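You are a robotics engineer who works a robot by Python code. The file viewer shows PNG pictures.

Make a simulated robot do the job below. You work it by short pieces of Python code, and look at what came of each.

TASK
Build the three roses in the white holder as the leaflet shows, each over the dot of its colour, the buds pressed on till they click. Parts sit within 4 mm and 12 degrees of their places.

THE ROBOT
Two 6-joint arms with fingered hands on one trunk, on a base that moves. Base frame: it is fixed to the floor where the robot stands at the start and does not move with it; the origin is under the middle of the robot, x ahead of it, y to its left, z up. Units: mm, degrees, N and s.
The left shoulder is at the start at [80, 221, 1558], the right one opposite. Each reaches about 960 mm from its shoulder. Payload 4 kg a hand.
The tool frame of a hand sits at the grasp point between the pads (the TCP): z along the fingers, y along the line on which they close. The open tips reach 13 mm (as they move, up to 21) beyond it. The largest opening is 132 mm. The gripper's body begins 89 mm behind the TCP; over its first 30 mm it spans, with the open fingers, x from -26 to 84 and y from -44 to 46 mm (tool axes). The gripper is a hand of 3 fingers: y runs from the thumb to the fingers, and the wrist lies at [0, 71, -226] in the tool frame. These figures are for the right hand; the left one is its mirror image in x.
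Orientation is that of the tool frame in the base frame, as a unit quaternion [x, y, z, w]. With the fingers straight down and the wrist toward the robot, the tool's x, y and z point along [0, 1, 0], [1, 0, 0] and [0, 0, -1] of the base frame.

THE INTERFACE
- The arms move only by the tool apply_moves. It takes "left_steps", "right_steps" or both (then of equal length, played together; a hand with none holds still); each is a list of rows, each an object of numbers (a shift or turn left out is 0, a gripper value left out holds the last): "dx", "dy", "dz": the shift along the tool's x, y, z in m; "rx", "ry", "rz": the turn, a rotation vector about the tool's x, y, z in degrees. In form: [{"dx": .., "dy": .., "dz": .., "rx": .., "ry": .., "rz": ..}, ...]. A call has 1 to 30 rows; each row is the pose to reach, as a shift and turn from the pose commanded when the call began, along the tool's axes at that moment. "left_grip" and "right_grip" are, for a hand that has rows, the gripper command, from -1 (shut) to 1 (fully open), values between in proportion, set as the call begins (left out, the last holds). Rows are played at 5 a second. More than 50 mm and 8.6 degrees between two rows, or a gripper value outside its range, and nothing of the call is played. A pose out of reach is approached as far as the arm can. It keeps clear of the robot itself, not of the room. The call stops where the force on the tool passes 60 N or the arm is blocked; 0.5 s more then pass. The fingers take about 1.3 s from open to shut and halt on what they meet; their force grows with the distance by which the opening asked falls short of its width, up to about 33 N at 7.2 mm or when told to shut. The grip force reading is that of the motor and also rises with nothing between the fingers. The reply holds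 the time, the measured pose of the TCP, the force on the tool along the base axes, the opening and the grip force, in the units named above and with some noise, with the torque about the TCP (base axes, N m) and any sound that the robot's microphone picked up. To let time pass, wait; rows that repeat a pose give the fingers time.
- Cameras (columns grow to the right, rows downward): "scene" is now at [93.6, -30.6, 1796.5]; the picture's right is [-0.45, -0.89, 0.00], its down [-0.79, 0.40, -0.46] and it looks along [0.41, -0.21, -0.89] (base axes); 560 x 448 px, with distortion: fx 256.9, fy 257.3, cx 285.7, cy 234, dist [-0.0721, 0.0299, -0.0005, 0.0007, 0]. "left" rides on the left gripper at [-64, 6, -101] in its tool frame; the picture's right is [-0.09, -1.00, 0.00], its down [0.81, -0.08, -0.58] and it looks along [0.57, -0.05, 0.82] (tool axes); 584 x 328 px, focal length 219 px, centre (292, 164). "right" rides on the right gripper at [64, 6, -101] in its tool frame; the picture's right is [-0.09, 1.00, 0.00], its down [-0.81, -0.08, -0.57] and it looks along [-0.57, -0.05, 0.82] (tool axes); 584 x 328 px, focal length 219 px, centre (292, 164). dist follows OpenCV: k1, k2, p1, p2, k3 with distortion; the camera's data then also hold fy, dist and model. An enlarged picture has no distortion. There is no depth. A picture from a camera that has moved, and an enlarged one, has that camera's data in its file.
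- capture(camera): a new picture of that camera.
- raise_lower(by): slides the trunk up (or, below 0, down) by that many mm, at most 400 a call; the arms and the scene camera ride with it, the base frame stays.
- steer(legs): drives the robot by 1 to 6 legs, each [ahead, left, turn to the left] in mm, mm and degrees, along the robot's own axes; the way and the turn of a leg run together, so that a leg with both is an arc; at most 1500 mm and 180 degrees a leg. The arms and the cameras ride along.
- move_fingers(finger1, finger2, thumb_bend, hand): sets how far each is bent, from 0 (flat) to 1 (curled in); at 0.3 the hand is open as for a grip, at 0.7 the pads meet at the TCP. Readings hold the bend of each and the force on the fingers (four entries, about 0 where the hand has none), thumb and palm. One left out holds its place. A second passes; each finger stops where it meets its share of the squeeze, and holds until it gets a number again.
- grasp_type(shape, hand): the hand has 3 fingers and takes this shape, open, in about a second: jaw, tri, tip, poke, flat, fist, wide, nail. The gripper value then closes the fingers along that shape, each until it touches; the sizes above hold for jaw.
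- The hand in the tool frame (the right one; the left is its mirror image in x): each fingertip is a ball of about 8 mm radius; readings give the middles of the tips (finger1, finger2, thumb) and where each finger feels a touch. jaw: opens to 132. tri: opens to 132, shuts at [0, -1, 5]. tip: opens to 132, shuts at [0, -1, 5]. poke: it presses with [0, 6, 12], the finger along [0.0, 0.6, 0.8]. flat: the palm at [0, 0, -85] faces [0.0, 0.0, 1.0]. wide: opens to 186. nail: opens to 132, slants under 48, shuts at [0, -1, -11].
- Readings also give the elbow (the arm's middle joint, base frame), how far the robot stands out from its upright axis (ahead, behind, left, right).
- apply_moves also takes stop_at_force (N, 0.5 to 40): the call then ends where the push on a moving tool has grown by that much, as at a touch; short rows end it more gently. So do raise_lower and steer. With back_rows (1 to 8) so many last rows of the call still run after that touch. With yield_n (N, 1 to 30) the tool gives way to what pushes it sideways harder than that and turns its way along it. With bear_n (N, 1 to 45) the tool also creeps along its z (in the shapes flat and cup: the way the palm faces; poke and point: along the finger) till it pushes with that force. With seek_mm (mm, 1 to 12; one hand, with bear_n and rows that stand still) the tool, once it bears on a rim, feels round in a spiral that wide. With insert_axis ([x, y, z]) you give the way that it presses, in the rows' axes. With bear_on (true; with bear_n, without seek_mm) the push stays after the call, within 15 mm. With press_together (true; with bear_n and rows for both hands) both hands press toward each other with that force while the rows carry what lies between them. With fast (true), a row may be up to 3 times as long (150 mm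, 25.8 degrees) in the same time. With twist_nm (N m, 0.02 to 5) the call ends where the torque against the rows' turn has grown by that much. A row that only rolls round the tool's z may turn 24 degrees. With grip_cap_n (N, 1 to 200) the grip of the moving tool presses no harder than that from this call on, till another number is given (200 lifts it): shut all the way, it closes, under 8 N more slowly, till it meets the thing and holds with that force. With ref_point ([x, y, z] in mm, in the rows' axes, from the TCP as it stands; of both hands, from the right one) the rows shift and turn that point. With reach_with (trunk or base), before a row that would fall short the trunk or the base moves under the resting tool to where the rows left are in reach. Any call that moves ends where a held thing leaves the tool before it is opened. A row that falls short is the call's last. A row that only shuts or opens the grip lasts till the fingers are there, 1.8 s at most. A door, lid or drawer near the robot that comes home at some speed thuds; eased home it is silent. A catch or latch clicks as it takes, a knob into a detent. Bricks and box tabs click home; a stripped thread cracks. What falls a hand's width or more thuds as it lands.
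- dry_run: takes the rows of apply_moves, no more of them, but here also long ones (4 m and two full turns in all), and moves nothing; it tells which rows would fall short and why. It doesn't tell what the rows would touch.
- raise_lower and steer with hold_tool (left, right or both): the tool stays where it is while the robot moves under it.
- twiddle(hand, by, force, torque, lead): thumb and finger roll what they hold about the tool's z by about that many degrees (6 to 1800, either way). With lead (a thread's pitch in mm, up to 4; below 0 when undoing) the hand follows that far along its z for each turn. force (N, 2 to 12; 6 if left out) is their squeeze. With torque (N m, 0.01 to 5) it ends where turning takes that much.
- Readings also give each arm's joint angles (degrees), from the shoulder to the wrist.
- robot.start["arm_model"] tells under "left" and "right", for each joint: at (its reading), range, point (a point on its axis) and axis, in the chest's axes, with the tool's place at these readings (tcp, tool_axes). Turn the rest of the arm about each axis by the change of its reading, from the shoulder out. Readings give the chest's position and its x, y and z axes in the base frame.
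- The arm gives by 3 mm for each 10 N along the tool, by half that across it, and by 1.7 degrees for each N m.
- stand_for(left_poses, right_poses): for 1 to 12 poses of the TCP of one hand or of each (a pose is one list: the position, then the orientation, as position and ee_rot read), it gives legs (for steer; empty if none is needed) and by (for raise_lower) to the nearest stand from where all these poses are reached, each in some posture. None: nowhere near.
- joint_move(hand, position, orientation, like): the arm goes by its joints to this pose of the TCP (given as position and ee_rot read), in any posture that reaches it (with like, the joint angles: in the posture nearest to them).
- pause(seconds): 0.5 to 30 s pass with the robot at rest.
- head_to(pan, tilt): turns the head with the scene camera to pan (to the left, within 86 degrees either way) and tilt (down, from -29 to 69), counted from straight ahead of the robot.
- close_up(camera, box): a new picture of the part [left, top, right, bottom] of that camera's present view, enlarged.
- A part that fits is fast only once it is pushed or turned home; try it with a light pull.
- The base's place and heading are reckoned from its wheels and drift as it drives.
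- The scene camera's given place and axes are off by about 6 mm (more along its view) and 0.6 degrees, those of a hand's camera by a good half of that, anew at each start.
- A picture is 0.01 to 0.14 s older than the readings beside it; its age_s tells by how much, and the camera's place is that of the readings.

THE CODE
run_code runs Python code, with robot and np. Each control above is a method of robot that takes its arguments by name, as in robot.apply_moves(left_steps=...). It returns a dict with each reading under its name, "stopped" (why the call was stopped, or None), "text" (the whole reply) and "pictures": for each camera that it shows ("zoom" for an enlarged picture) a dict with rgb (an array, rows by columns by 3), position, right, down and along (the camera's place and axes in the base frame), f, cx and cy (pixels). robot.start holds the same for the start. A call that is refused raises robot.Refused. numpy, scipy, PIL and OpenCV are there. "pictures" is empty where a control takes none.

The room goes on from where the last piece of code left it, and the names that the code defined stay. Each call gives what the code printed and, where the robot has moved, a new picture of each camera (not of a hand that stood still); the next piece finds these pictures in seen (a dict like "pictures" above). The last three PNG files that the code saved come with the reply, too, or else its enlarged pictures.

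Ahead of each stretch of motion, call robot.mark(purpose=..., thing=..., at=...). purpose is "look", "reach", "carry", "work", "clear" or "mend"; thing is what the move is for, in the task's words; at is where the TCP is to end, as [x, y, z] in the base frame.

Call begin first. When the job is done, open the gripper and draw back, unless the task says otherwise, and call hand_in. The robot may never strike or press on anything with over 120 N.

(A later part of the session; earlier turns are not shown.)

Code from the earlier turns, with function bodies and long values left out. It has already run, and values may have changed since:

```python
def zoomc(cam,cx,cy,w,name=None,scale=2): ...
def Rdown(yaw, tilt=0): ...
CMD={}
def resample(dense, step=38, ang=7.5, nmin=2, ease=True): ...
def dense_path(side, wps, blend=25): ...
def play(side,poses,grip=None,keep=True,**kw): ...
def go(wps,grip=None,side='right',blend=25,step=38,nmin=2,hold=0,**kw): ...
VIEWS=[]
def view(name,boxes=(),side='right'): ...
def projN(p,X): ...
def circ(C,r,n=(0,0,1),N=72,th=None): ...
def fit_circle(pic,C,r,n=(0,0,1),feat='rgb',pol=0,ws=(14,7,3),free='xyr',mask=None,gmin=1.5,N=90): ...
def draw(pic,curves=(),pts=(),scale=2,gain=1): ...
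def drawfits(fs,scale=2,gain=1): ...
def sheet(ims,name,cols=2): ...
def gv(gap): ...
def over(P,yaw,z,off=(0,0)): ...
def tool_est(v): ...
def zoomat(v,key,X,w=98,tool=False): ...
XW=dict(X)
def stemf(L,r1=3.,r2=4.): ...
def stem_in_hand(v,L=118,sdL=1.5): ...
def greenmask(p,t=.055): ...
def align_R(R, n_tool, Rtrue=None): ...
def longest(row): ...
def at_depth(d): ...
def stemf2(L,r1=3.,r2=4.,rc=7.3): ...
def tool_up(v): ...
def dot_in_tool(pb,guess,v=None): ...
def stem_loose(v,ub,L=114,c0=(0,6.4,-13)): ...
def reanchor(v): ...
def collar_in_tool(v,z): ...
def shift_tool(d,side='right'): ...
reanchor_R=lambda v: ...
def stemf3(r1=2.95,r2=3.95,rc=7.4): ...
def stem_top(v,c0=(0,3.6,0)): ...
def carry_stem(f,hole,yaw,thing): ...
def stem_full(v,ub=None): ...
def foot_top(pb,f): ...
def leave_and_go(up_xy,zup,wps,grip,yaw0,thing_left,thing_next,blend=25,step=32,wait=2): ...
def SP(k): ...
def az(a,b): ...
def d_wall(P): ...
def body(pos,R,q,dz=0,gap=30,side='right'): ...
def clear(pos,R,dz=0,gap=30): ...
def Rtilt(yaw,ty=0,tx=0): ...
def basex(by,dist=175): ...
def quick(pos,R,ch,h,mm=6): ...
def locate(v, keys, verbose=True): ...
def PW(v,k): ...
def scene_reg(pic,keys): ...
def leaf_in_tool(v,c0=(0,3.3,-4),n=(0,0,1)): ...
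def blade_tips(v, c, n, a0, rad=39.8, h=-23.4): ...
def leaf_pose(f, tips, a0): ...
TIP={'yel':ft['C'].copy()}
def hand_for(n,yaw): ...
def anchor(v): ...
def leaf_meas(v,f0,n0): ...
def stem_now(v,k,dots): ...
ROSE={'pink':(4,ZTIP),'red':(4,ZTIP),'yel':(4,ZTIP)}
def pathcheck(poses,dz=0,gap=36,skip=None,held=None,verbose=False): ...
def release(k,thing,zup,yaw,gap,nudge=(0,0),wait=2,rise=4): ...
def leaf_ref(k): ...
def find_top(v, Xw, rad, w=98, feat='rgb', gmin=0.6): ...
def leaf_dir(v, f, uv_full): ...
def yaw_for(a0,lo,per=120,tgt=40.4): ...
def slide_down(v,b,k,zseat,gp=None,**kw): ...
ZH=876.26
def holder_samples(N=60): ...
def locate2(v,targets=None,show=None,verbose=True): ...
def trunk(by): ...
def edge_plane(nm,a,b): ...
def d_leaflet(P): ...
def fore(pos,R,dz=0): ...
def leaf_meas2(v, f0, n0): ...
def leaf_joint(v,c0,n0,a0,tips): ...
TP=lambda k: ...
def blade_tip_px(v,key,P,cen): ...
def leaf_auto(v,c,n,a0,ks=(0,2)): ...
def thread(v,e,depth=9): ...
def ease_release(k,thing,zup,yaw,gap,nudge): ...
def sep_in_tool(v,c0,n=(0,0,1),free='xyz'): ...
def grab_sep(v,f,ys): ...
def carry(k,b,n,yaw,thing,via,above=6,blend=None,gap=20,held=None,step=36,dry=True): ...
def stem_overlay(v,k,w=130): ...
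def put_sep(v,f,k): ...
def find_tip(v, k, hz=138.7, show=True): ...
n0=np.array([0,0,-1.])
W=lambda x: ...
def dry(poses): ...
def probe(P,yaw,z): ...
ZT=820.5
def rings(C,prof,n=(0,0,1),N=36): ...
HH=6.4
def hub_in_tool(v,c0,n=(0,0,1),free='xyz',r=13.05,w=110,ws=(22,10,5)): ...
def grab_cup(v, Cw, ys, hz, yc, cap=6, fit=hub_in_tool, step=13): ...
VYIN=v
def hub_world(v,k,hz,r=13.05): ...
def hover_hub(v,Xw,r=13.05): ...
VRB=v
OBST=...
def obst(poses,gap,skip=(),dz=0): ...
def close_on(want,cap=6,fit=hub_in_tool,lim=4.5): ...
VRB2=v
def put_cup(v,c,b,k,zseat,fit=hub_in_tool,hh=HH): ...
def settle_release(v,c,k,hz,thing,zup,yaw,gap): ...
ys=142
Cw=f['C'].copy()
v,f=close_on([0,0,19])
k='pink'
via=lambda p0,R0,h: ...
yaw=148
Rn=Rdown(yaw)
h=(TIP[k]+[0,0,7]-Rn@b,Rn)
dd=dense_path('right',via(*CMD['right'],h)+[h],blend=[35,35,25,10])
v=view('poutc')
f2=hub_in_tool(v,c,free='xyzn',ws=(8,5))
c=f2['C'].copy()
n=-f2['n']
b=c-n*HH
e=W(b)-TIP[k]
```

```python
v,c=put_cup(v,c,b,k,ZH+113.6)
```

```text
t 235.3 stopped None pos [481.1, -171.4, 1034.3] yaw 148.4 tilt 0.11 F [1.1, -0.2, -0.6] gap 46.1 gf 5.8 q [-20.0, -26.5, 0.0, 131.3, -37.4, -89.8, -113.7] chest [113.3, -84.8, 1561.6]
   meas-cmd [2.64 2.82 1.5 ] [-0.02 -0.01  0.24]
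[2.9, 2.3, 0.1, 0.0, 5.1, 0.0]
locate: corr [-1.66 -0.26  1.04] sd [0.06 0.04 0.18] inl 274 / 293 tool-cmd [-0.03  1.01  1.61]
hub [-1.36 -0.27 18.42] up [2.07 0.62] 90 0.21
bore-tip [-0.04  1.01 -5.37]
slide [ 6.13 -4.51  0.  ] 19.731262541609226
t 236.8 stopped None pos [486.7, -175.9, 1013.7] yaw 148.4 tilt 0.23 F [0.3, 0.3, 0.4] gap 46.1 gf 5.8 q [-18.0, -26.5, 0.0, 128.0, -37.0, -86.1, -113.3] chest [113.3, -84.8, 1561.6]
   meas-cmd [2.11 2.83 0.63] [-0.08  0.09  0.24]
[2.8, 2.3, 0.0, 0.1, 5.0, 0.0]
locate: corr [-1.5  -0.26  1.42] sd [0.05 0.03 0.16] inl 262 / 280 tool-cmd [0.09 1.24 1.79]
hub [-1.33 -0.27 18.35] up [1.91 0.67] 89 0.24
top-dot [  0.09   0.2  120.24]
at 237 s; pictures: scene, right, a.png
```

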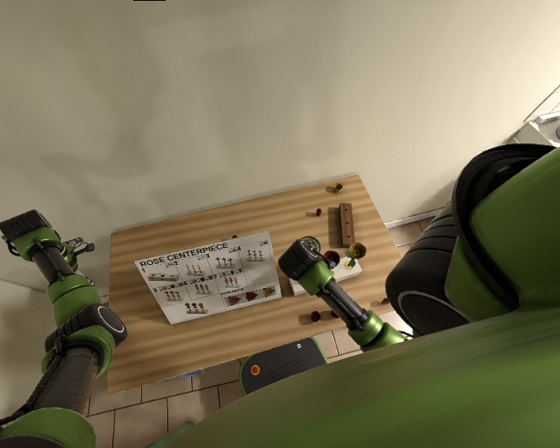

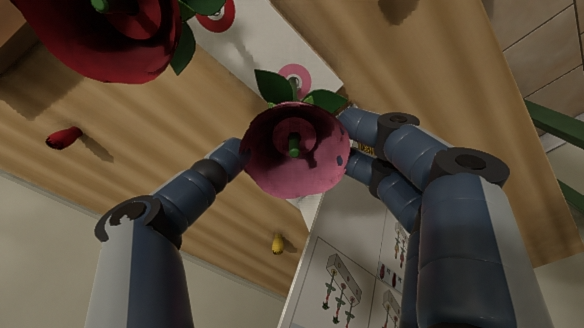

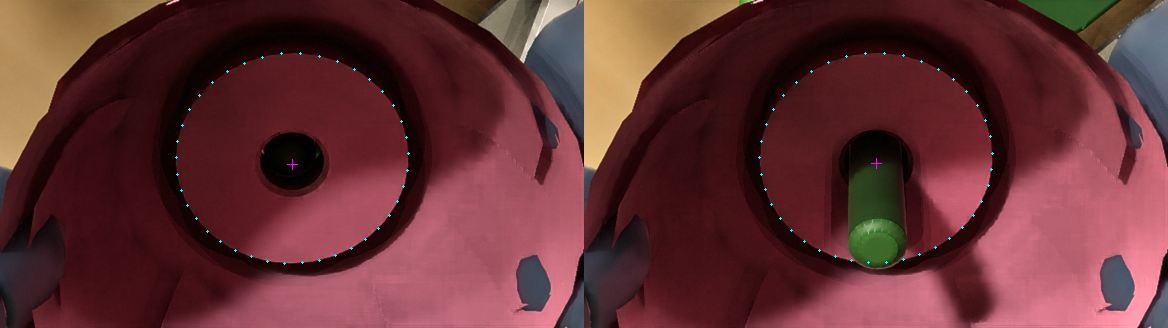

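```python
r=settle_release(v,c,k,120.,'pink outer petals',1050,146,59)
v=view('s3');locate2(v)
t_,im=find_tip(v,'pink');TIP['pink']=t_
fh=hub_world(v,'pink',120)
sheet([im,drawfits([fh],1,1.5)],'a.png',2)
```

```text
settle [-0.09 -0.2  -0.24]
t 237.7 stopped None pos [486.5, -176.0, 1013.3] yaw 148.4 tilt 0.11 F [0.7, 0.8, 0.4] gap 46.1 gf 1.1 q [-18.0, -26.5, 0.0, 128.0, -37.0, -86.0, -113.2] chest [113.3, -84.8, 1561.6]
   meas-cmd [2.   2.91 0.45] [-0.02 -0.01  0.24]
{'j': 14, 'leaflet': 91, 'wall': 384, 'rose': 28}
t 239.8 stopped None pos [488.0, -176.5, 1050.9] yaw 145.8 tilt 0.16 F [0.1, -0.6, 0.4] gap 59.5 gf 0.1 q [-18.1, -25.2, 0.0, 133.1, -37.7, -92.6, -115.1] chest [113.4, -84.7, 1561.6]
   meas-cmd [2.54 0.22 0.9 ] [ 0.05  0.15 -0.21]
locate: corr [-1.97 -1.35  0.24] sd [0.06 0.04 0.21] inl 284 / 311 tool-cmd [-0.56 -1.5   0.01]
pink tip [  0.21  -0.44 138.7 ] score 3.9 39 41
pink hub [  0.06  -0.88 119.31] tilt [-0.14 -0.11] 90
at 240 s; pictures: scene, right, a.png
```

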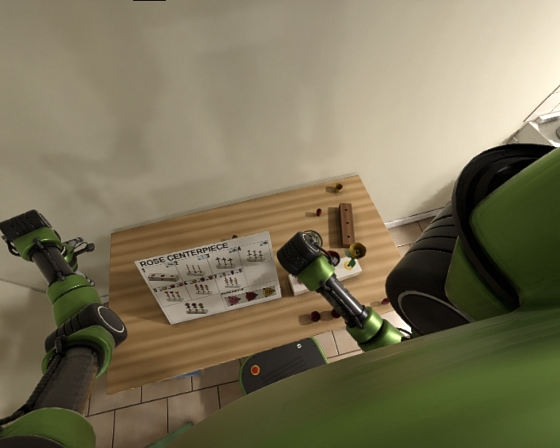

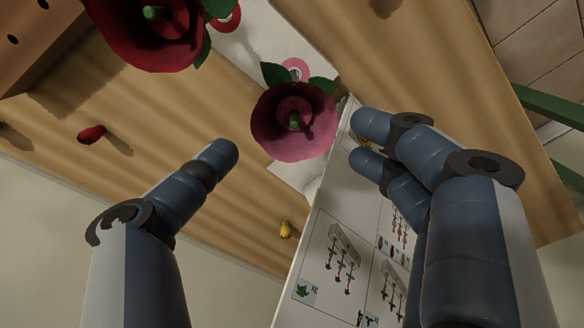

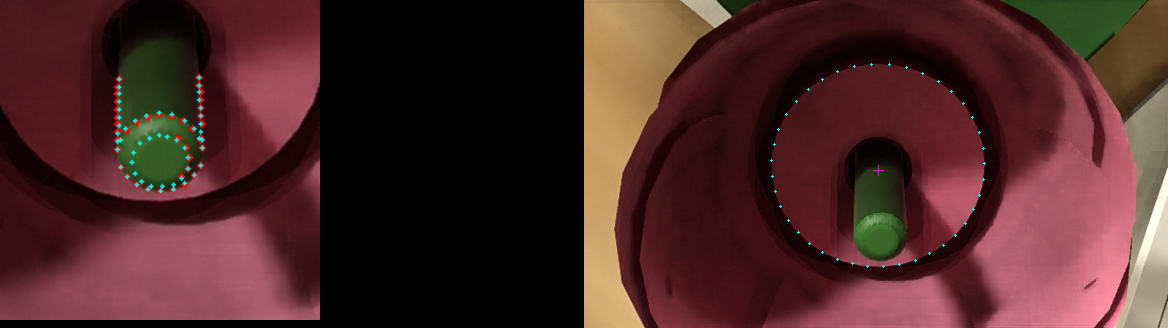

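```python
anchor(v);ROSE['pink']=(26,1020.);V_last=v
vy=[x for x in VIEWS if x['name']=='youth'][0]
pa=PW(vy,'yin');pb=PW(VYIN,'yin')
fi=fit_circle(pa,np.r_[910.9,-418.1,825.9],11.8,free='xyr',ws=(8,4,2),gmin=.6);print(fi['C'],fi['r'],fi['inl'])
C=np.r_[911.,-418.1,ZT]
I=[draw(p,rings(C,[(11.8,5.4),(19.5,31)])+[circ(C+[0,0,5.4],3.6,N=12)],[],1,1.6) for p in (pa,pb)]
C=np.r_[788.8,-302.4,ZT]
I+=[draw(PW(x,'rbud'),rings(C,[(7.5,0),(7.5,7),(11.3,24),(9.5,39)],N=24),[],1,2) for x in (VRB,VRB2)]
sheet(I,'a.png')
```

```text
[ 910.55 -418.2   825.9 ] 11.790983071810343 38
at 240 s; pictures: a.png
```

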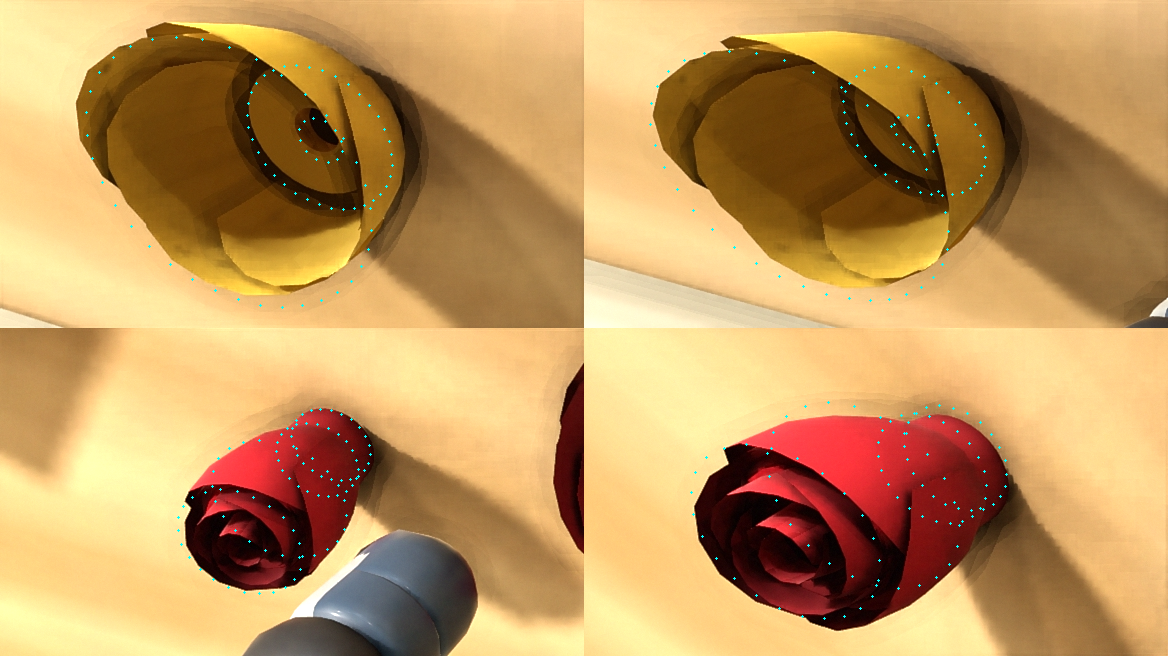

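```python
Y=np.r_[355.2,-205.4,825.9]
best=[]
for ys in (135,145,155):
  for wp in ([(np.r_[425,-180,1046],150),(np.r_[372,-198,975],ys),(np.r_[356,-205,925],ys)],
           [(np.r_[415,-185,1046],146),(np.r_[360,-203,965],ys)],
           [(np.r_[410,-175,1042],152),(np.r_[360,-200,960],ys)]):
    hv=over(Y,ys,ZT+30.5+34,(0,0))
    ps=resample(dense_path('right',wp+[hv],blend=35),step=36)
    print(ys,len(ps),pathcheck(ps,gap=52),obst(ps+[over(Y,ys,851)],52,('pin','pout')),dry(ps+[over(Y,ys,851)]))
```

```text
135 8 {'j': 11, 'leaflet': 118, 'wall': 405, 'rose': 9} (np.float64(25.7), 'rin') every row is in reach
135 9 {'j': 10, 'leaflet': 116, 'wall': 404, 'rose': 13} (np.float64(25.7), 'rin') every row is in reach
135 9 {'j': 11, 'leaflet': 115, 'wall': 402, 'rose': 11} (np.float64(25.7), 'rin') every row is in reach
145 8 {'j': 11, 'leaflet': 118, 'wall': 405, 'rose': 9} (np.float64(34.0), 'rin') every row is in reach
145 9 {'j': 10, 'leaflet': 116, 'wall': 404, 'rose': 13} (np.float64(34.0), 'rin') every row is in reach
145 9 {'j': 11, 'leaflet': 115, 'wall': 402, 'rose': 11} (np.float64(34.0), 'rin') every row is in reach
155 8 {'j': 10, 'leaflet': 118, 'wall': 405, 'rose': 9} (np.float64(42.0), 'rin') every row is in reach
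155 9 {'j': 10, 'leaflet': 116, 'wall': 404, 'rose': 13} (np.float64(42.0), 'rin') every row is in reach
155 9 {'j': 11, 'leaflet': 115, 'wall': 402, 'rose': 11} (np.float64(42.0), 'rin') every row is in reach
at 240 s; pictures: scene
```

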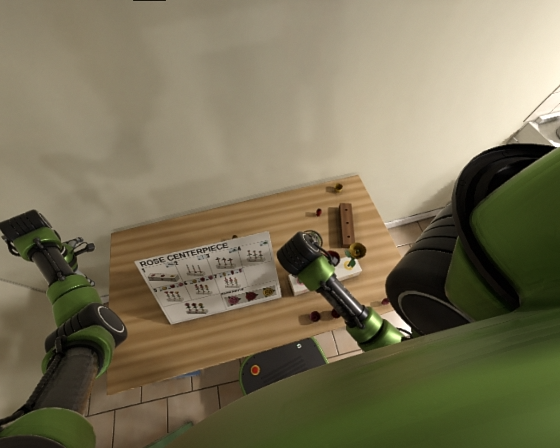

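```python
ys=145;hv=over(Y,ys,ZT+30.5+34,(0,0))
ps=resample(dense_path('right',[(np.r_[412,-186,1051],146),(np.r_[359,-203,965],ys),hv],blend=35),step=36)
print(pathcheck(ps,gap=52),dry(ps));assert dry(ps).startswith('every')
robot.mark(purpose='reach',thing='pink inner petals',at=[355,-205,851])
r=play('right',ps,grip=gv(52),grip_cap_n=6)
v=view('pinh');v['tool']=tool_est(v)
zoomat(v,'c',Y+[0,0,12],125);p=PW(v,'c')
f=fit_circle(p,Y,11.8,free='xyr',ws=(18,9,4,2),gmin=.6);print(f['C'],f['r'],f['inl'])
C=np.r_[f['C'][:2],ZT]
zoomat(v,'rin',np.r_[357.5,-283.8,838],150);p2=PW(v,'rin');C2=np.r_[357.5,-283.8,ZT]
sheet([draw(p,rings(C,[(f['r'],5.4),(19,30)])+[circ(C+[0,0,5.4],3.6,N=12)],[],1,1.6),draw(p2,rings(C2,[(11.8,5.4),(19,30)]),[],1,2)],'a.png')
```

```text
{'j': 10, 'leaflet': 117, 'wall': 404, 'rose': 17} every row is in reach
t 242.1 stopped None pos [359.8, -201.4, 883.5] yaw 145.3 tilt 0.32 F [-0.2, 0.9, -0.4] gap 52.9 gf 0.1 q [-49.4, -38.5, 0.0, 111.6, -38.9, -85.3, -68.4] chest [111.9, -84.4, 1561.8]
   meas-cmd [ 4.6  4.  -1.5] [ 0.31 -0.1   0.28]
[ 354.04 -205.51  825.9 ] 10.561577815576529 83
at 242 s; pictures: scene, right, a.png
```

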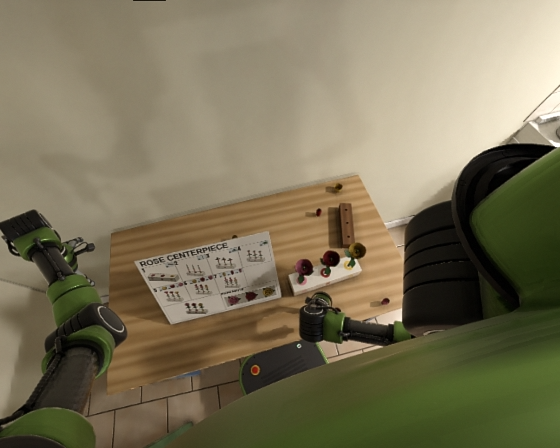

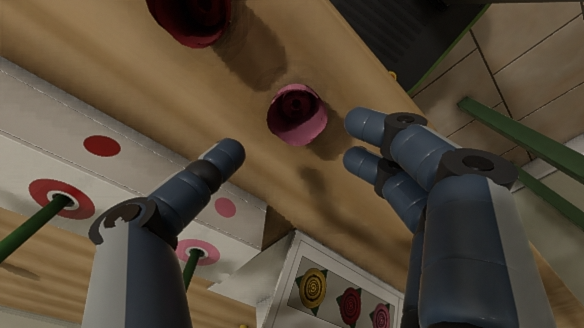

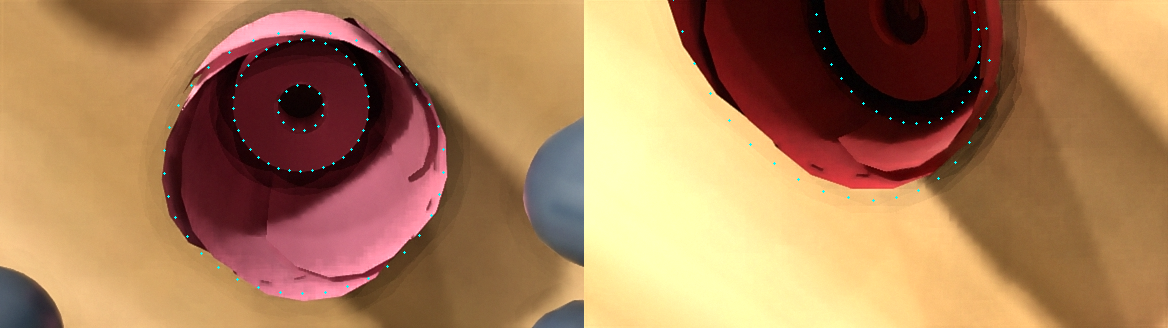

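```python
RI=10.55
def inner_fit(p,c0,n,free,ws):
    def mk(C):
        u=projN(p,circ(C,RI,n));lo,hi=u[:,1].min(),u[:,1].max();return lambda E:E[:,1]>lo+(hi-lo)*.22
    f=fit_circle(p,c0,3.7,n=n,feat='lum',pol=1,free='xy',ws=ws,gmin=.6) if ws[0]>10 else dict(C=np.array(c0,float))
    f=fit_circle(p,f['C'],RI,n=n,free='xy',ws=(9,5),gmin=.6,pol=0,mask=mk(f['C']))
    f=fit_circle(p,f['C'],RI,n=n,free='xyz',ws=(4,3),gmin=.6,mask=mk(f['C']))
    return fit_circle(p,f['C'],RI,n=n,free=free,ws=(3,2),gmin=.5,mask=mk(f['C']))
def inner_in_tool(v,c0,n=(0,0,1),free='xyz',ws=(22,10,5)):
    p=zoomat(v,'c',c0,98,True);f=inner_fit(p,c0,n,free,ws)
    print('hub',f['C'],'up',-f['n'][:2]*57.3,f['inl'],round(f['rms'],2));return f
def hover_inner(v,Xw):
    v['tool']=tool_est(v);zoomat(v,'hub',Xw,98);p=PW(v,'hub');f=inner_fit(p,Xw,(0,0,1),'xyz',(26,12,5))
    print('hub at',f['C'],'off',f['C']-Xw,f['inl'],round(f['rms'],2));return f
f=hover_inner(v,f['C'])
# rim height from the far rim
p=PW(v,'c');fr=fit_circle(p,f['C']+[0,0,26],18.7,free='xyr',ws=(8,5),gmin=1.);print('rim',fr['C']-f['C'],fr['r'])
sheet([drawfits([f],1,1.8),drawfits([fr],1,1.4)],'b.png')
assert f['inl']>50
Cw=f['C'].copy();anchor(v)
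r=go([over(Cw,ys,Cw[2]+26.5)],step=13)
v,f=close_on([0,0,26],fit=inner_in_tool)
```

```text
hub at [ 353.96 -205.6   826.17] off [-0.08 -0.09  0.27] 63 0.24
rim [-0.09  0.36 26.  ] 18.90619602465202
t 243.4 stopped None pos [355.2, -205.7, 852.6] yaw 144.7 tilt 0.11 F [0.0, -0.2, -0.2] gap 52.9 gf 0.1 q [-50.7, -36.9, 0.0, 105.5, -38.7, -83.3, -64.6] chest [111.9, -84.3, 1561.8]
   meas-cmd [ 1.24 -0.1  -0.07] [-0.1  -0.05 -0.33]
hub [-1.12  0.99 27.68] up [-0. -0.] 60 0.24
d [-1.12  0.99  1.68] [0.0, -0.2, -0.2]
t 245.0 stopped None pos [356.2, -202.9, 852.1] yaw 144.7 tilt 0.16 F [0.1, 0.0, -0.3] gap 32.0 gf 5.9 q [-51.5, -36.6, 0.0, 105.1, -38.5, -83.7, -63.9] chest [111.9, -84.3, 1561.8]
   meas-cmd [2.38 1.44 0.86] [-0.15  0.05 -0.33]
[2.8, 2.9, 0.0, 0.1, 5.5, 0.0] [[8.8, 18.8, 3.3], [-9.4, 18.0, 3.9], [0.0, -17.2, 2.9]] [[11.5, 24.0, 5.1], [-11.8, 23.0, 4.7], [-0.1, -24.3, 4.0]]
hub [-0.44  0.48 25.39] up [0.44 1.16] 58 0.22
at 245 s; pictures: scene, right, b.png, a.png
```

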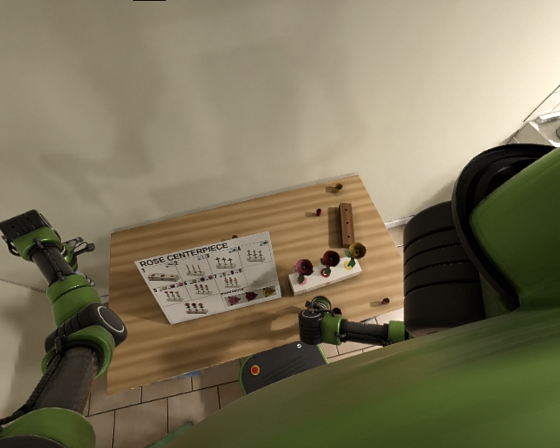

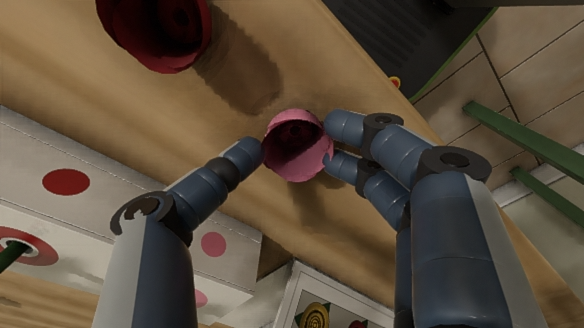

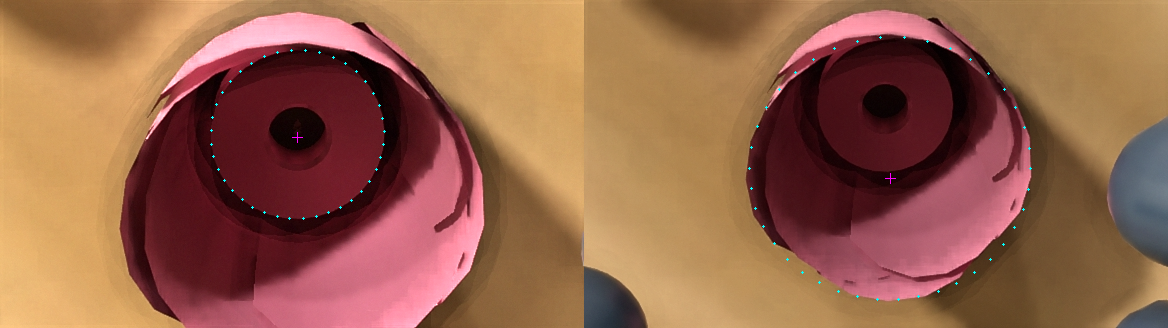

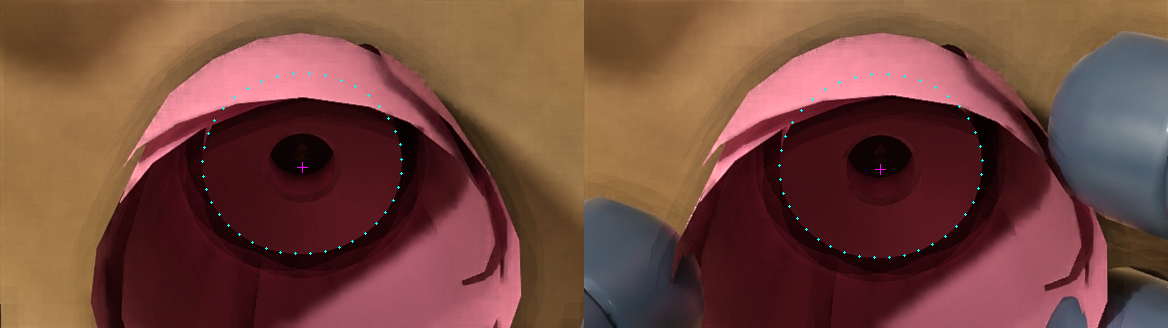

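```python
HI=5.2
def rose_gap(dd,b,k,rh,ro=29,zr=1020):
    return min(round(np.hypot(max(np.hypot(*(p+R@b-XW[k])[:2])-rh-ro,0),max((p+R@b)[2]-zr,0)),1) for p,R in dd if np.hypot(*(p+R@b-XW[k])[:2])>6)
c=f['C'].copy();n=-f['n'];b=c-n*HI;k='pink';reanchor(v);OBST.pop('pout',None);OBST.pop('pin',None)
via=lambda p0,R0,h:[(p0+[2,0,95],R0),(np.r_[415,-190,1064],150),(h[0]+[0,0,11],h[1])]
yaw=150;Rn=Rdown(yaw);h=(TIP[k]+[0,0,7]-Rn@b,Rn)
dd=dense_path('right',via(*CMD['right'],h)+[h],blend=[40,30,9]);print(rose_gap(dd,b,k,14))
r=carry(k,b,n0,yaw,'pink inner petals',via,above=7,blend=[40,30,9],held=[(0,0,10,20),(0,0,19,16)],gap=32,step=36)
v=view('pinc');locate2(v)
f2=inner_in_tool(v,c,free='xyzn',ws=(8,5))
c=f2['C'].copy();n=-f2['n'];b=c-n*HI
e=W(b)-TIP[k];print('e',e)
sheet([drawfits([f2],1,1.6),stem_overlay(v,k)],'a.png')
```

```text
12.9
10 {'j': 7, 'leaflet': 98, 'wall': 386, 'rose': 44}
t 247.7 stopped None pos [484.4, -177.9, 1054.7] yaw 150.2 tilt 0.16 F [0.1, 0.1, 0.4] gap 31.9 gf 5.9 q [-17.8, -26.4, 0.0, 134.5, -36.3, -90.0, -118.7] chest [111.7, -84.0, 1561.8]
   meas-cmd [-1.36 -0.14  2.15] [0.04 0.16 0.16]
[2.8, 2.8, 0.0, 0.0, 5.4, 0.0] [[8.9, 18.6, 3.6], [-8.7, 17.6, 4.5], [1.0, -17.0, 3.4]] [[11.5, 24.0, 5.1], [-11.8, 23.0, 4.7], [-0.1, -24.3, 4.0]]
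locate: corr [-2.37 -1.37  0.39] sd [0.06 0.05 0.22] inl 285 / 299 tool-cmd [-3.42 -1.42  0.86]
hub [-0.38  0.54 25.3 ] up [0.65 1.24] 59 0.22
e [-3.51 -1.42  7.95]
at 248 s; pictures: scene, right, a.png
```

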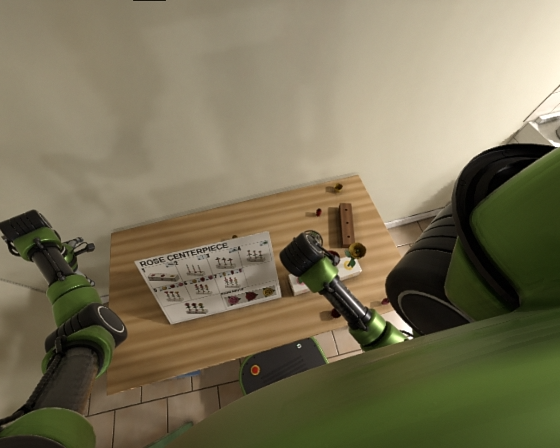

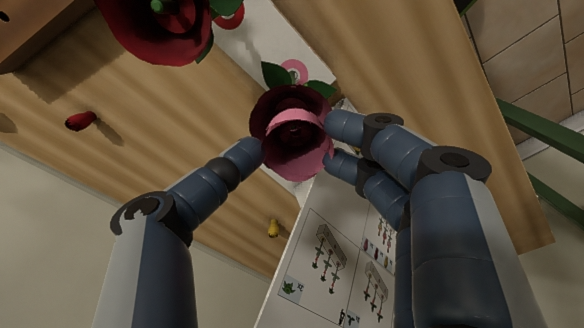

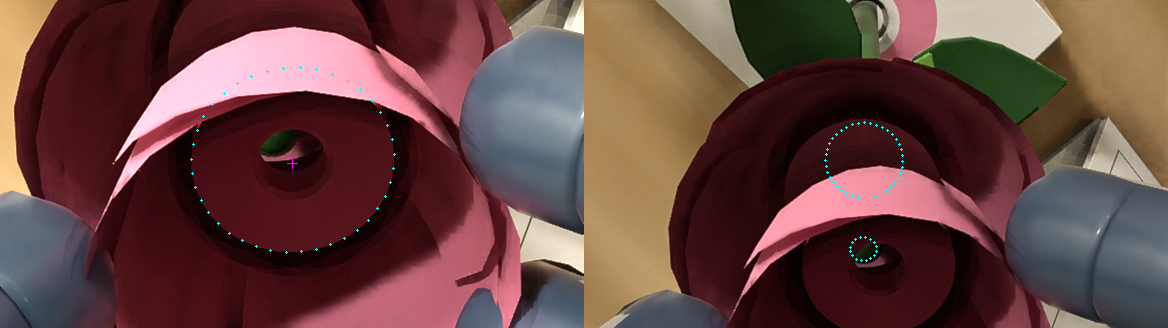

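```python
anchor(v)
r=thread(v,e*[.82,.82,1],11);print(r['right_finger forces'])
v=view('s1');locate2(v)
f2=inner_in_tool(v,c,free='xyzn',ws=(8,5));c=f2['C'].copy();n=-f2['n'];b=c-n*HI
print('bore-tip',W(b)-TIP[k],'top-dot',W(c)-XW[k])
sheet([drawfits([f2],1,1.6),stem_overlay(v,k)],'a.png')
```

```text
t 249.9 stopped None pos [488.1, -176.5, 1035.3] yaw 150.2 tilt 0.16 F [0.4, 0.6, -0.2] gap 31.9 gf 5.6 q [-17.4, -26.5, 0.0, 131.4, -36.2, -87.3, -117.1] chest [113.0, -85.7, 1561.9]
   meas-cmd [2.89 1.52 0.84] [0.02 0.12 0.07]
[2.9, 2.7, 0.1, 0.1, 5.4, 0.0]
locate: corr [-1.4  -1.09  0.44] sd [0.05 0.04 0.19] inl 274 / 292 tool-cmd [ 0.43 -0.24  0.62]
hub [-0.37  0.54 25.25] up [0.46 1.39] 59 0.24
bore-tip [ -0.21  -0.52 -10.33] top-dot [ -0.13  -0.93 133.57]
at 250 s; pictures: scene, right, a.png
```

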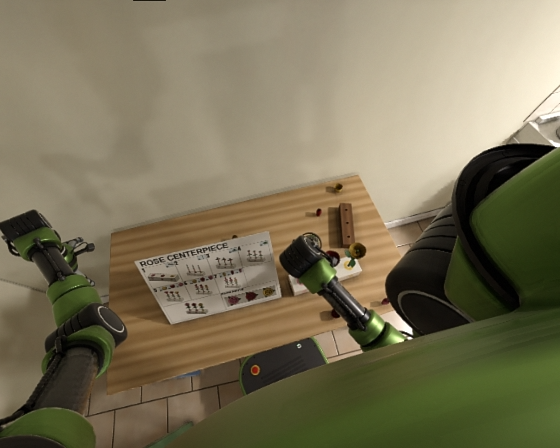

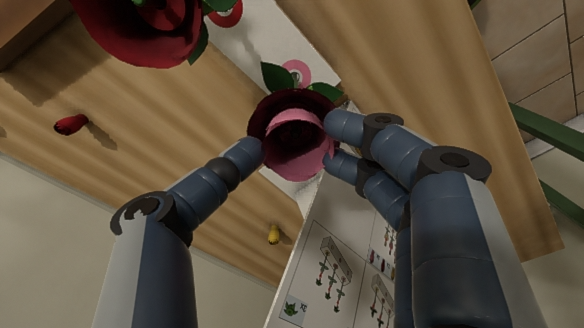

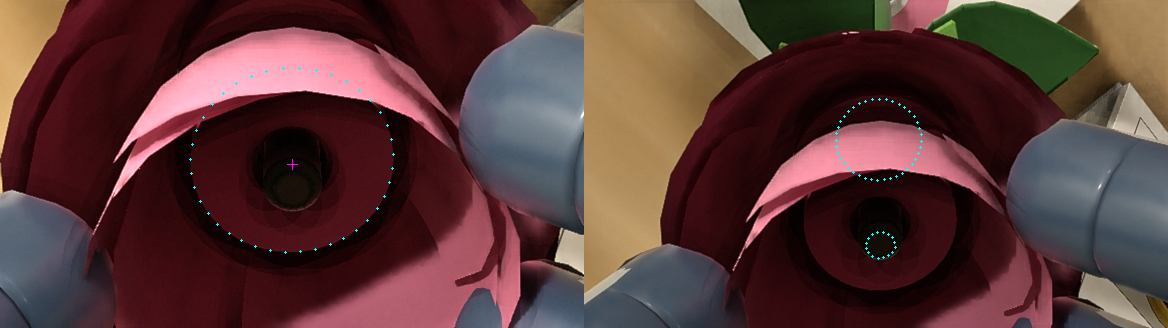

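```python
r=settle_release(v,c,k,132.,'pink inner petals',1060,148,43)
v=view('s3');locate2(v)
t_,im=find_tip(v,'pink')
def inner_world(v,k,hz=124.5):
    g=np.r_[(XW[k]+(TIP[k]-XW[k])*.9)[:2],ZH+hz];zoomat(v,'hub',g,98);p=PW(v,'hub')
    f=inner_fit(p,g,(0,0,1),'xyzn',(8,));print(k,'inner hub',f['C']-XW[k],'tilt',f['n'][:2]*57.3,f['inl']);return f
if t_ is not None: TIP['pink']=t_
fh=inner_world(v,'pink')
sheet([im,drawfits([fh],1,1.8)],'a.png',2)
```

```text
settle [ 0.13  0.93 -1.57]
t 250.6 stopped None pos [487.1, -176.3, 1032.5] yaw 150.2 tilt 0.16 F [0.0, 1.1, 0.7] gap 31.5 gf 1.9 q [-17.7, -26.5, 0.0, 131.1, -36.3, -87.2, -116.7] chest [113.0, -85.7, 1561.9]
   meas-cmd [ 1.78  0.88 -0.55] [0.02 0.12 0.07]
{'j': 12, 'leaflet': 97, 'wall': 384, 'rose': 39}
t 252.9 stopped None pos [487.5, -173.7, 1059.5] yaw 148.3 tilt 0.16 F [-0.4, -0.2, 1.1] gap 41.9 gf 0.0 q [-18.3, -25.1, 0.0, 134.7, -37.1, -92.7, -117.7] chest [113.1, -85.6, 1561.9]
   meas-cmd [ 2.04  3.02 -0.5 ] [0.04 0.16 0.25]
locate: corr [-1.39 -0.57  0.1 ] sd [0.07 0.05 0.24] inl 281 / 298 tool-cmd [-0.12  1.17 -0.58]
pink tip [  0.36  -0.56 138.7 ] score 4.0 44 47
pink inner hub [  0.48  -0.48 124.85] tilt [-0.14  0.16] 63
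at 253 s; pictures: scene, right, a.png
```

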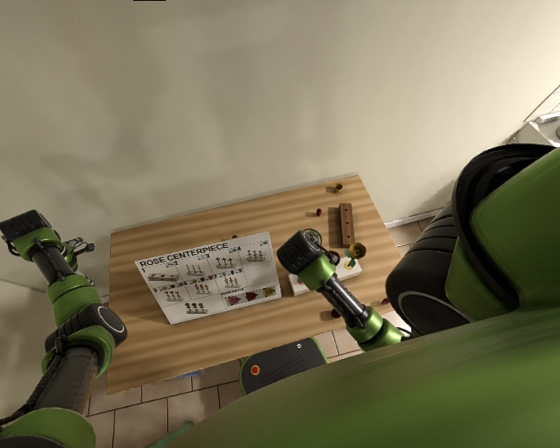

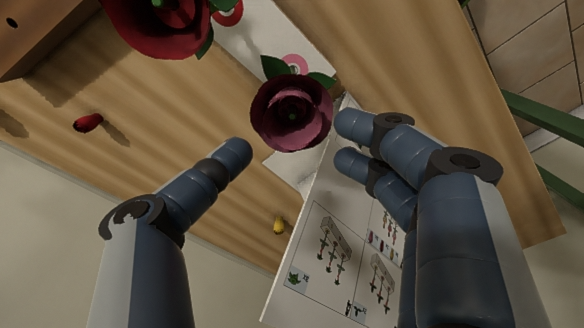

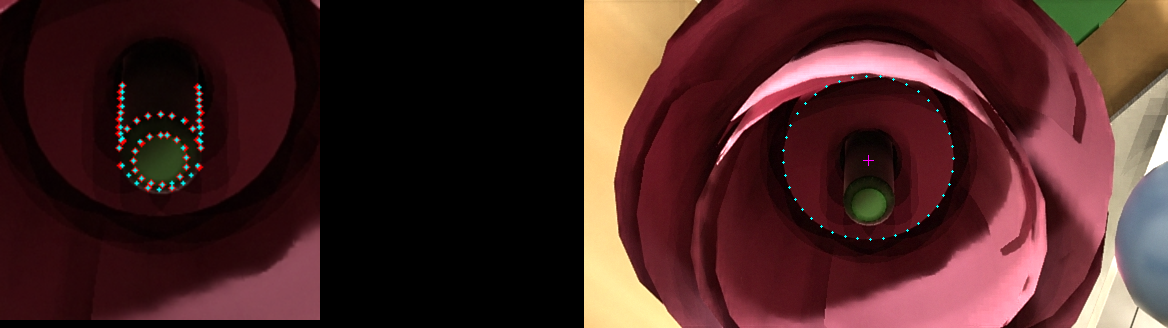

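```python
anchor(v);ROSE['pink']=(26,1028.)
Y=np.r_[356.3,-284.1,825.9]
for ys in (115,125,135,145):
  for wp in ([(np.r_[412,-205,1057],144),(np.r_[362,-272,960],ys)],
             [(np.r_[412,-200,1057],144),(np.r_[372,-250,985],(ys+144)/2),(np.r_[358,-282,925],ys)]):
    hv=over(Y,ys,ZT+30.5+34,(0,0))
    ps=resample(dense_path('right',wp+[hv],blend=35),step=36)
    print(ys,len(ps),pathcheck(ps,gap=52),dry(ps+[over(Y,ys,851)])[:110])
```

```text
115 10 {'j': 8, 'leaflet': 121, 'wall': 402, 'rose': 18} every row is in reach
115 9 {'j': 8, 'leaflet': 123, 'wall': 404, 'rose': 18} every row is in reach
125 9 {'j': 8, 'leaflet': 123, 'wall': 404, 'rose': 18} every row is in reach
125 9 {'j': 8, 'leaflet': 123, 'wall': 404, 'rose': 18} every row is in reach
135 9 {'j': 8, 'leaflet': 123, 'wall': 404, 'rose': 18} every row is in reach
135 9 {'j': 8, 'leaflet': 123, 'wall': 404, 'rose': 18} every row is in reach
145 9 {'j': 8, 'leaflet': 123, 'wall': 404, 'rose': 18} every row is in reach
145 9 {'j': 8, 'leaflet': 123, 'wall': 404, 'rose': 18} every row is in reach
at 253 s; pictures: scene
```

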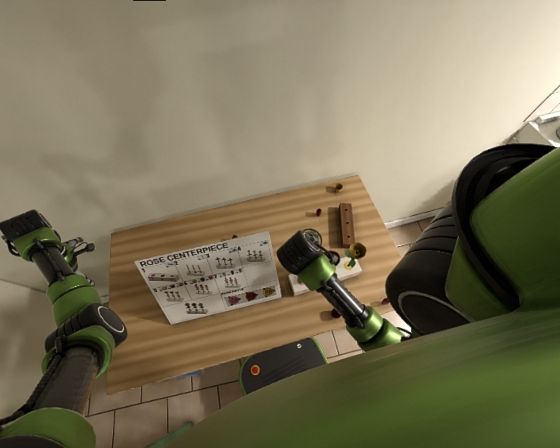

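```python
ys=132;hv=over(Y,ys,ZT+30.5+34,(0,0))
ps=resample(dense_path('right',[(np.r_[412,-205,1057],144),(np.r_[361,-274,960],ys),hv],blend=35),step=36)
print(pathcheck(ps,gap=52));assert dry(ps).startswith('every')
robot.mark(purpose='reach',thing='red inner petals',at=[356,-284,851])
r=play('right',ps,grip=gv(52),grip_cap_n=6)
v=view('rinh');f=hover_inner(v,Y)
sheet([drawfits([f],1,2.2)],'b.png',1)
if f['inl']>50 and np.linalg.norm(f['C']-Y)<5:
    Cw=f['C'].copy();anchor(v)
    r=go([over(Cw,ys,Cw[2]+26.5)],step=13)
    v,f=close_on([0,0,26],fit=inner_in_tool)
```

```text
{'j': 7, 'leaflet': 121, 'wall': 402, 'rose': 18}
t 255.3 stopped None pos [357.7, -282.0, 883.7] yaw 132.2 tilt 0.11 F [0.0, -0.7, 0.1] gap 51.5 gf 0.0 q [-17.4, -45.6, 0.0, 113.6, -43.0, -70.1, -79.1] chest [112.3, -85.5, 1561.5]
   meas-cmd [ 1.4  2.1 -1.3] [-0.11 -0.04  0.2 ]
hub at [ 356.99 -282.85  825.93] off [0.69 1.25 0.03] 62 0.21
t 256.5 stopped None pos [357.7, -284.0, 851.4] yaw 132.2 tilt 0.16 F [0.8, 0.7, -0.2] gap 51.5 gf 0.0 q [-16.7, -43.2, 0.0, 107.1, -44.3, -66.6, -76.5] chest [112.3, -85.4, 1561.5]
   meas-cmd [ 0.71 -1.15 -1.03] [-0.07 -0.15  0.2 ]
hub [-0.46  0.74 26.41] up [-0. -0.] 58 0.25
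d [-0.46  0.74  0.41] [0.8, 0.7, -0.2]
t 258.5 stopped None pos [358.2, -281.8, 853.5] yaw 131.7 tilt 0.16 F [-0.1, -0.6, -0.9] gap 29.6 gf 5.0 q [-17.0, -43.1, 0.0, 107.1, -44.1, -67.3, -76.1] chest [112.3, -85.4, 1561.5]
   meas-cmd [1.34 0.32 1.41] [-0.15  0.07 -0.31]
[2.5, 2.1, 0.1, 0.1, 4.7, 0.0] [[7.8, 18.6, 5.7], [-7.8, 17.6, 5.0], [-0.3, -17.4, 3.7]] [[11.1, 23.1, 6.1], [-11.8, 22.9, 6.5], [0.1, -25.6, 4.1]]
hub [ 0.62 -0.   26.21] up [-1.15  0.32] 58 0.27
at 259 s; pictures: scene, right, b.png, a.png
```

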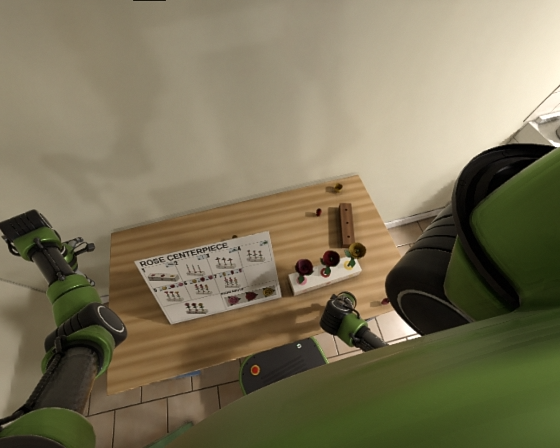

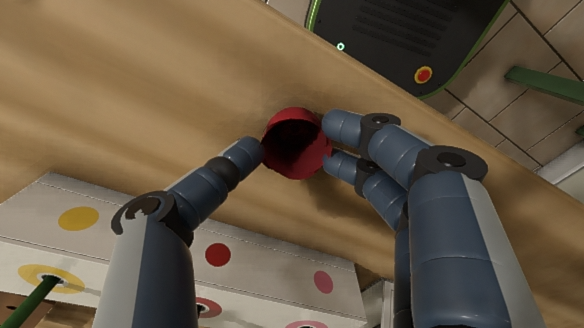

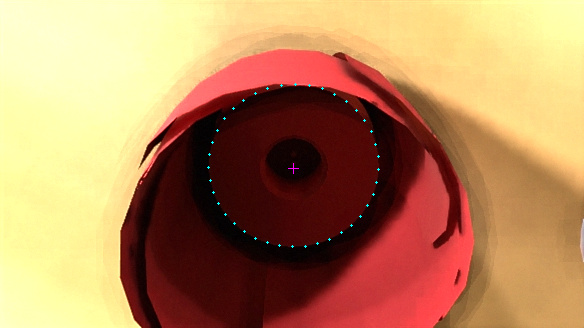

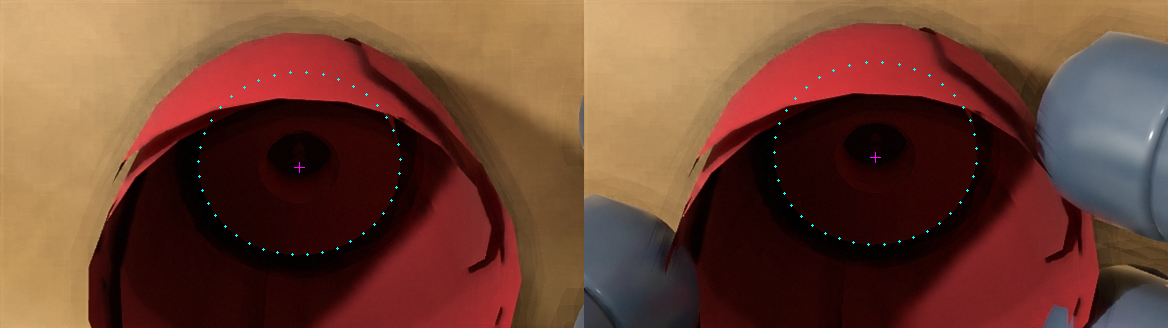

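```python
c=f['C'].copy();n=-f['n'];b=c-n*HI;k='red';reanchor(v);OBST.pop('rin',None)
via=lambda p0,R0,h:[(p0+[4,0,90],R0),(np.r_[430,-272,1064],134),(h[0]+[0,0,11],h[1])]
yaw=136;Rn=Rdown(yaw);h=(TIP[k]+[0,0,7]-Rn@b,Rn)
dd=dense_path('right',via(*CMD['right'],h)+[h],blend=[40,30,9]);print(rose_gap(dd,b,k,14))
r=carry(k,b,n0,yaw,'red inner petals',via,above=7,blend=[40,30,9],held=[(0,0,10,20),(0,0,19,16)],gap=32,step=36)
v=view('rinc');locate2(v)
f2=inner_in_tool(v,c,free='xyzn',ws=(8,5))
c=f2['C'].copy();n=-f2['n'];b=c-n*HI
e=W(b)-TIP[k];print('e',e)
sheet([drawfits([f2],1,2.2),stem_overlay(v,k)],'a.png')
```

```text
12.7
10 {'j': 5, 'leaflet': 161, 'wall': 391, 'rose': 33}
t 261.3 stopped None pos [504.6, -271.3, 1056.4] yaw 135.9 tilt 0.16 F [0.1, 0.7, 0.0] gap 30.1 gf 5.9 q [6.4, -27.7, 0.0, 135.6, -33.0, -84.3, -126.3] chest [112.6, -84.1, 1561.3]
   meas-cmd [ 1.08 -1.13  3.03] [-0.06 -0.15 -0.1 ]
[3.4, 3.0, 0.1, 0.0, 6.0, 0.0] [[8.1, 18.0, 4.8], [-7.8, 18.2, 4.1], [0.3, -17.1, 2.4]] [[11.1, 23.1, 6.1], [-11.9, 23.5, 4.5], [-0.2, -24.0, 3.8]]
locate: corr [-1.01 -1.2   1.55] sd [0.04 0.04 0.11] inl 367 / 404 tool-cmd [-0.47 -2.08  2.23]
hub [-0.15  0.3  25.74] up [0.56 0.71] 59 0.27
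e [ 0.04 -1.24  9.71]
at 261 s; pictures: scene, right, a.png
```

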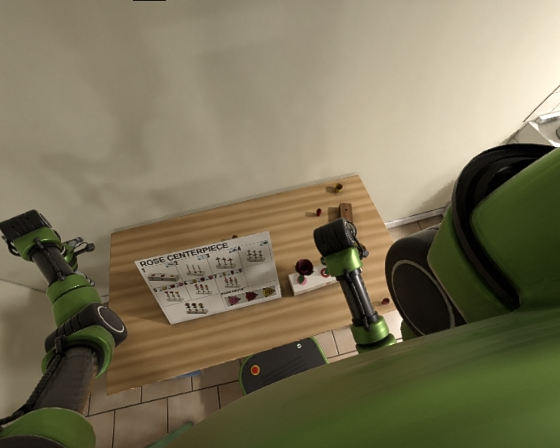

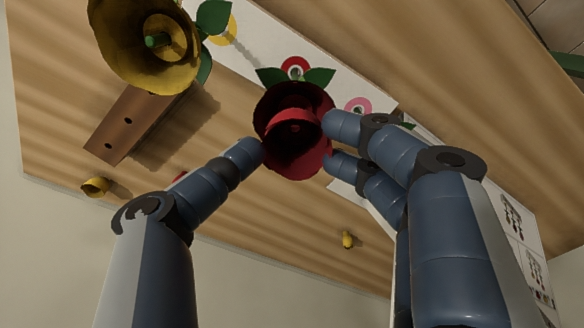

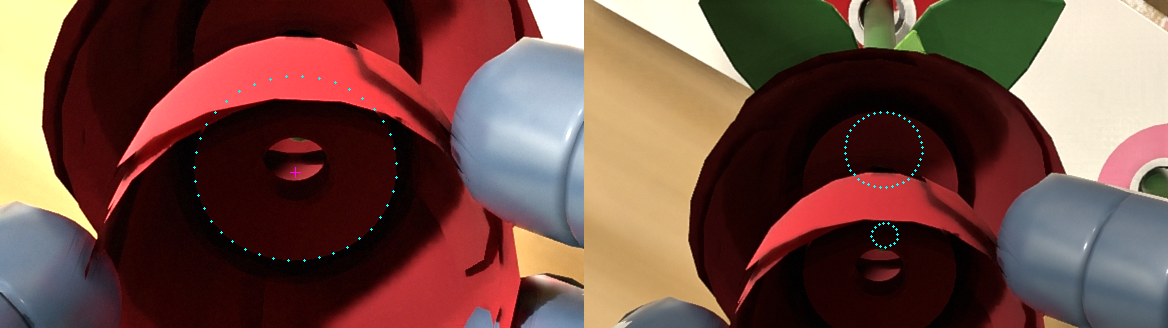

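```python
anchor(v)
r=thread(v,e*[.82,.82,1],11);print(r['right_finger forces'])
v=view('s1');locate2(v)
f2=inner_in_tool(v,c,free='xyzn',ws=(8,5));c=f2['C'].copy();n=-f2['n'];b=c-n*HI
print('bore-tip',W(b)-TIP[k],'top-dot',W(c)-XW[k])
sheet([drawfits([f2],1,3),stem_overlay(v,k)],'a.png')
```

```text
t 263.5 stopped None pos [504.2, -269.6, 1035.4] yaw 135.8 tilt 0.16 F [0.7, -0.6, -0.3] gap 30.1 gf 6.6 q [6.0, -28.3, 0.0, 132.3, -33.4, -81.3, -123.7] chest [112.4, -84.2, 1561.3]
   meas-cmd [1.17 1.64 0.5 ] [-0.04 -0.05 -0.14]
[3.4, 3.1, 0.0, 0.0, 6.1, 0.0]
locate: corr [-1.46 -0.45 -0.3 ] sd [0.04 0.03 0.12] inl 331 / 360 tool-cmd [-0.55  0.46 -0.76]
hub [-0.26  0.3  25.87] up [0.41 0.78] 57 0.23
bore-tip [ -0.45   0.3  -11.9 ] top-dot [ -0.02  -0.37 132.  ]
at 263 s; pictures: scene, right, a.png
```

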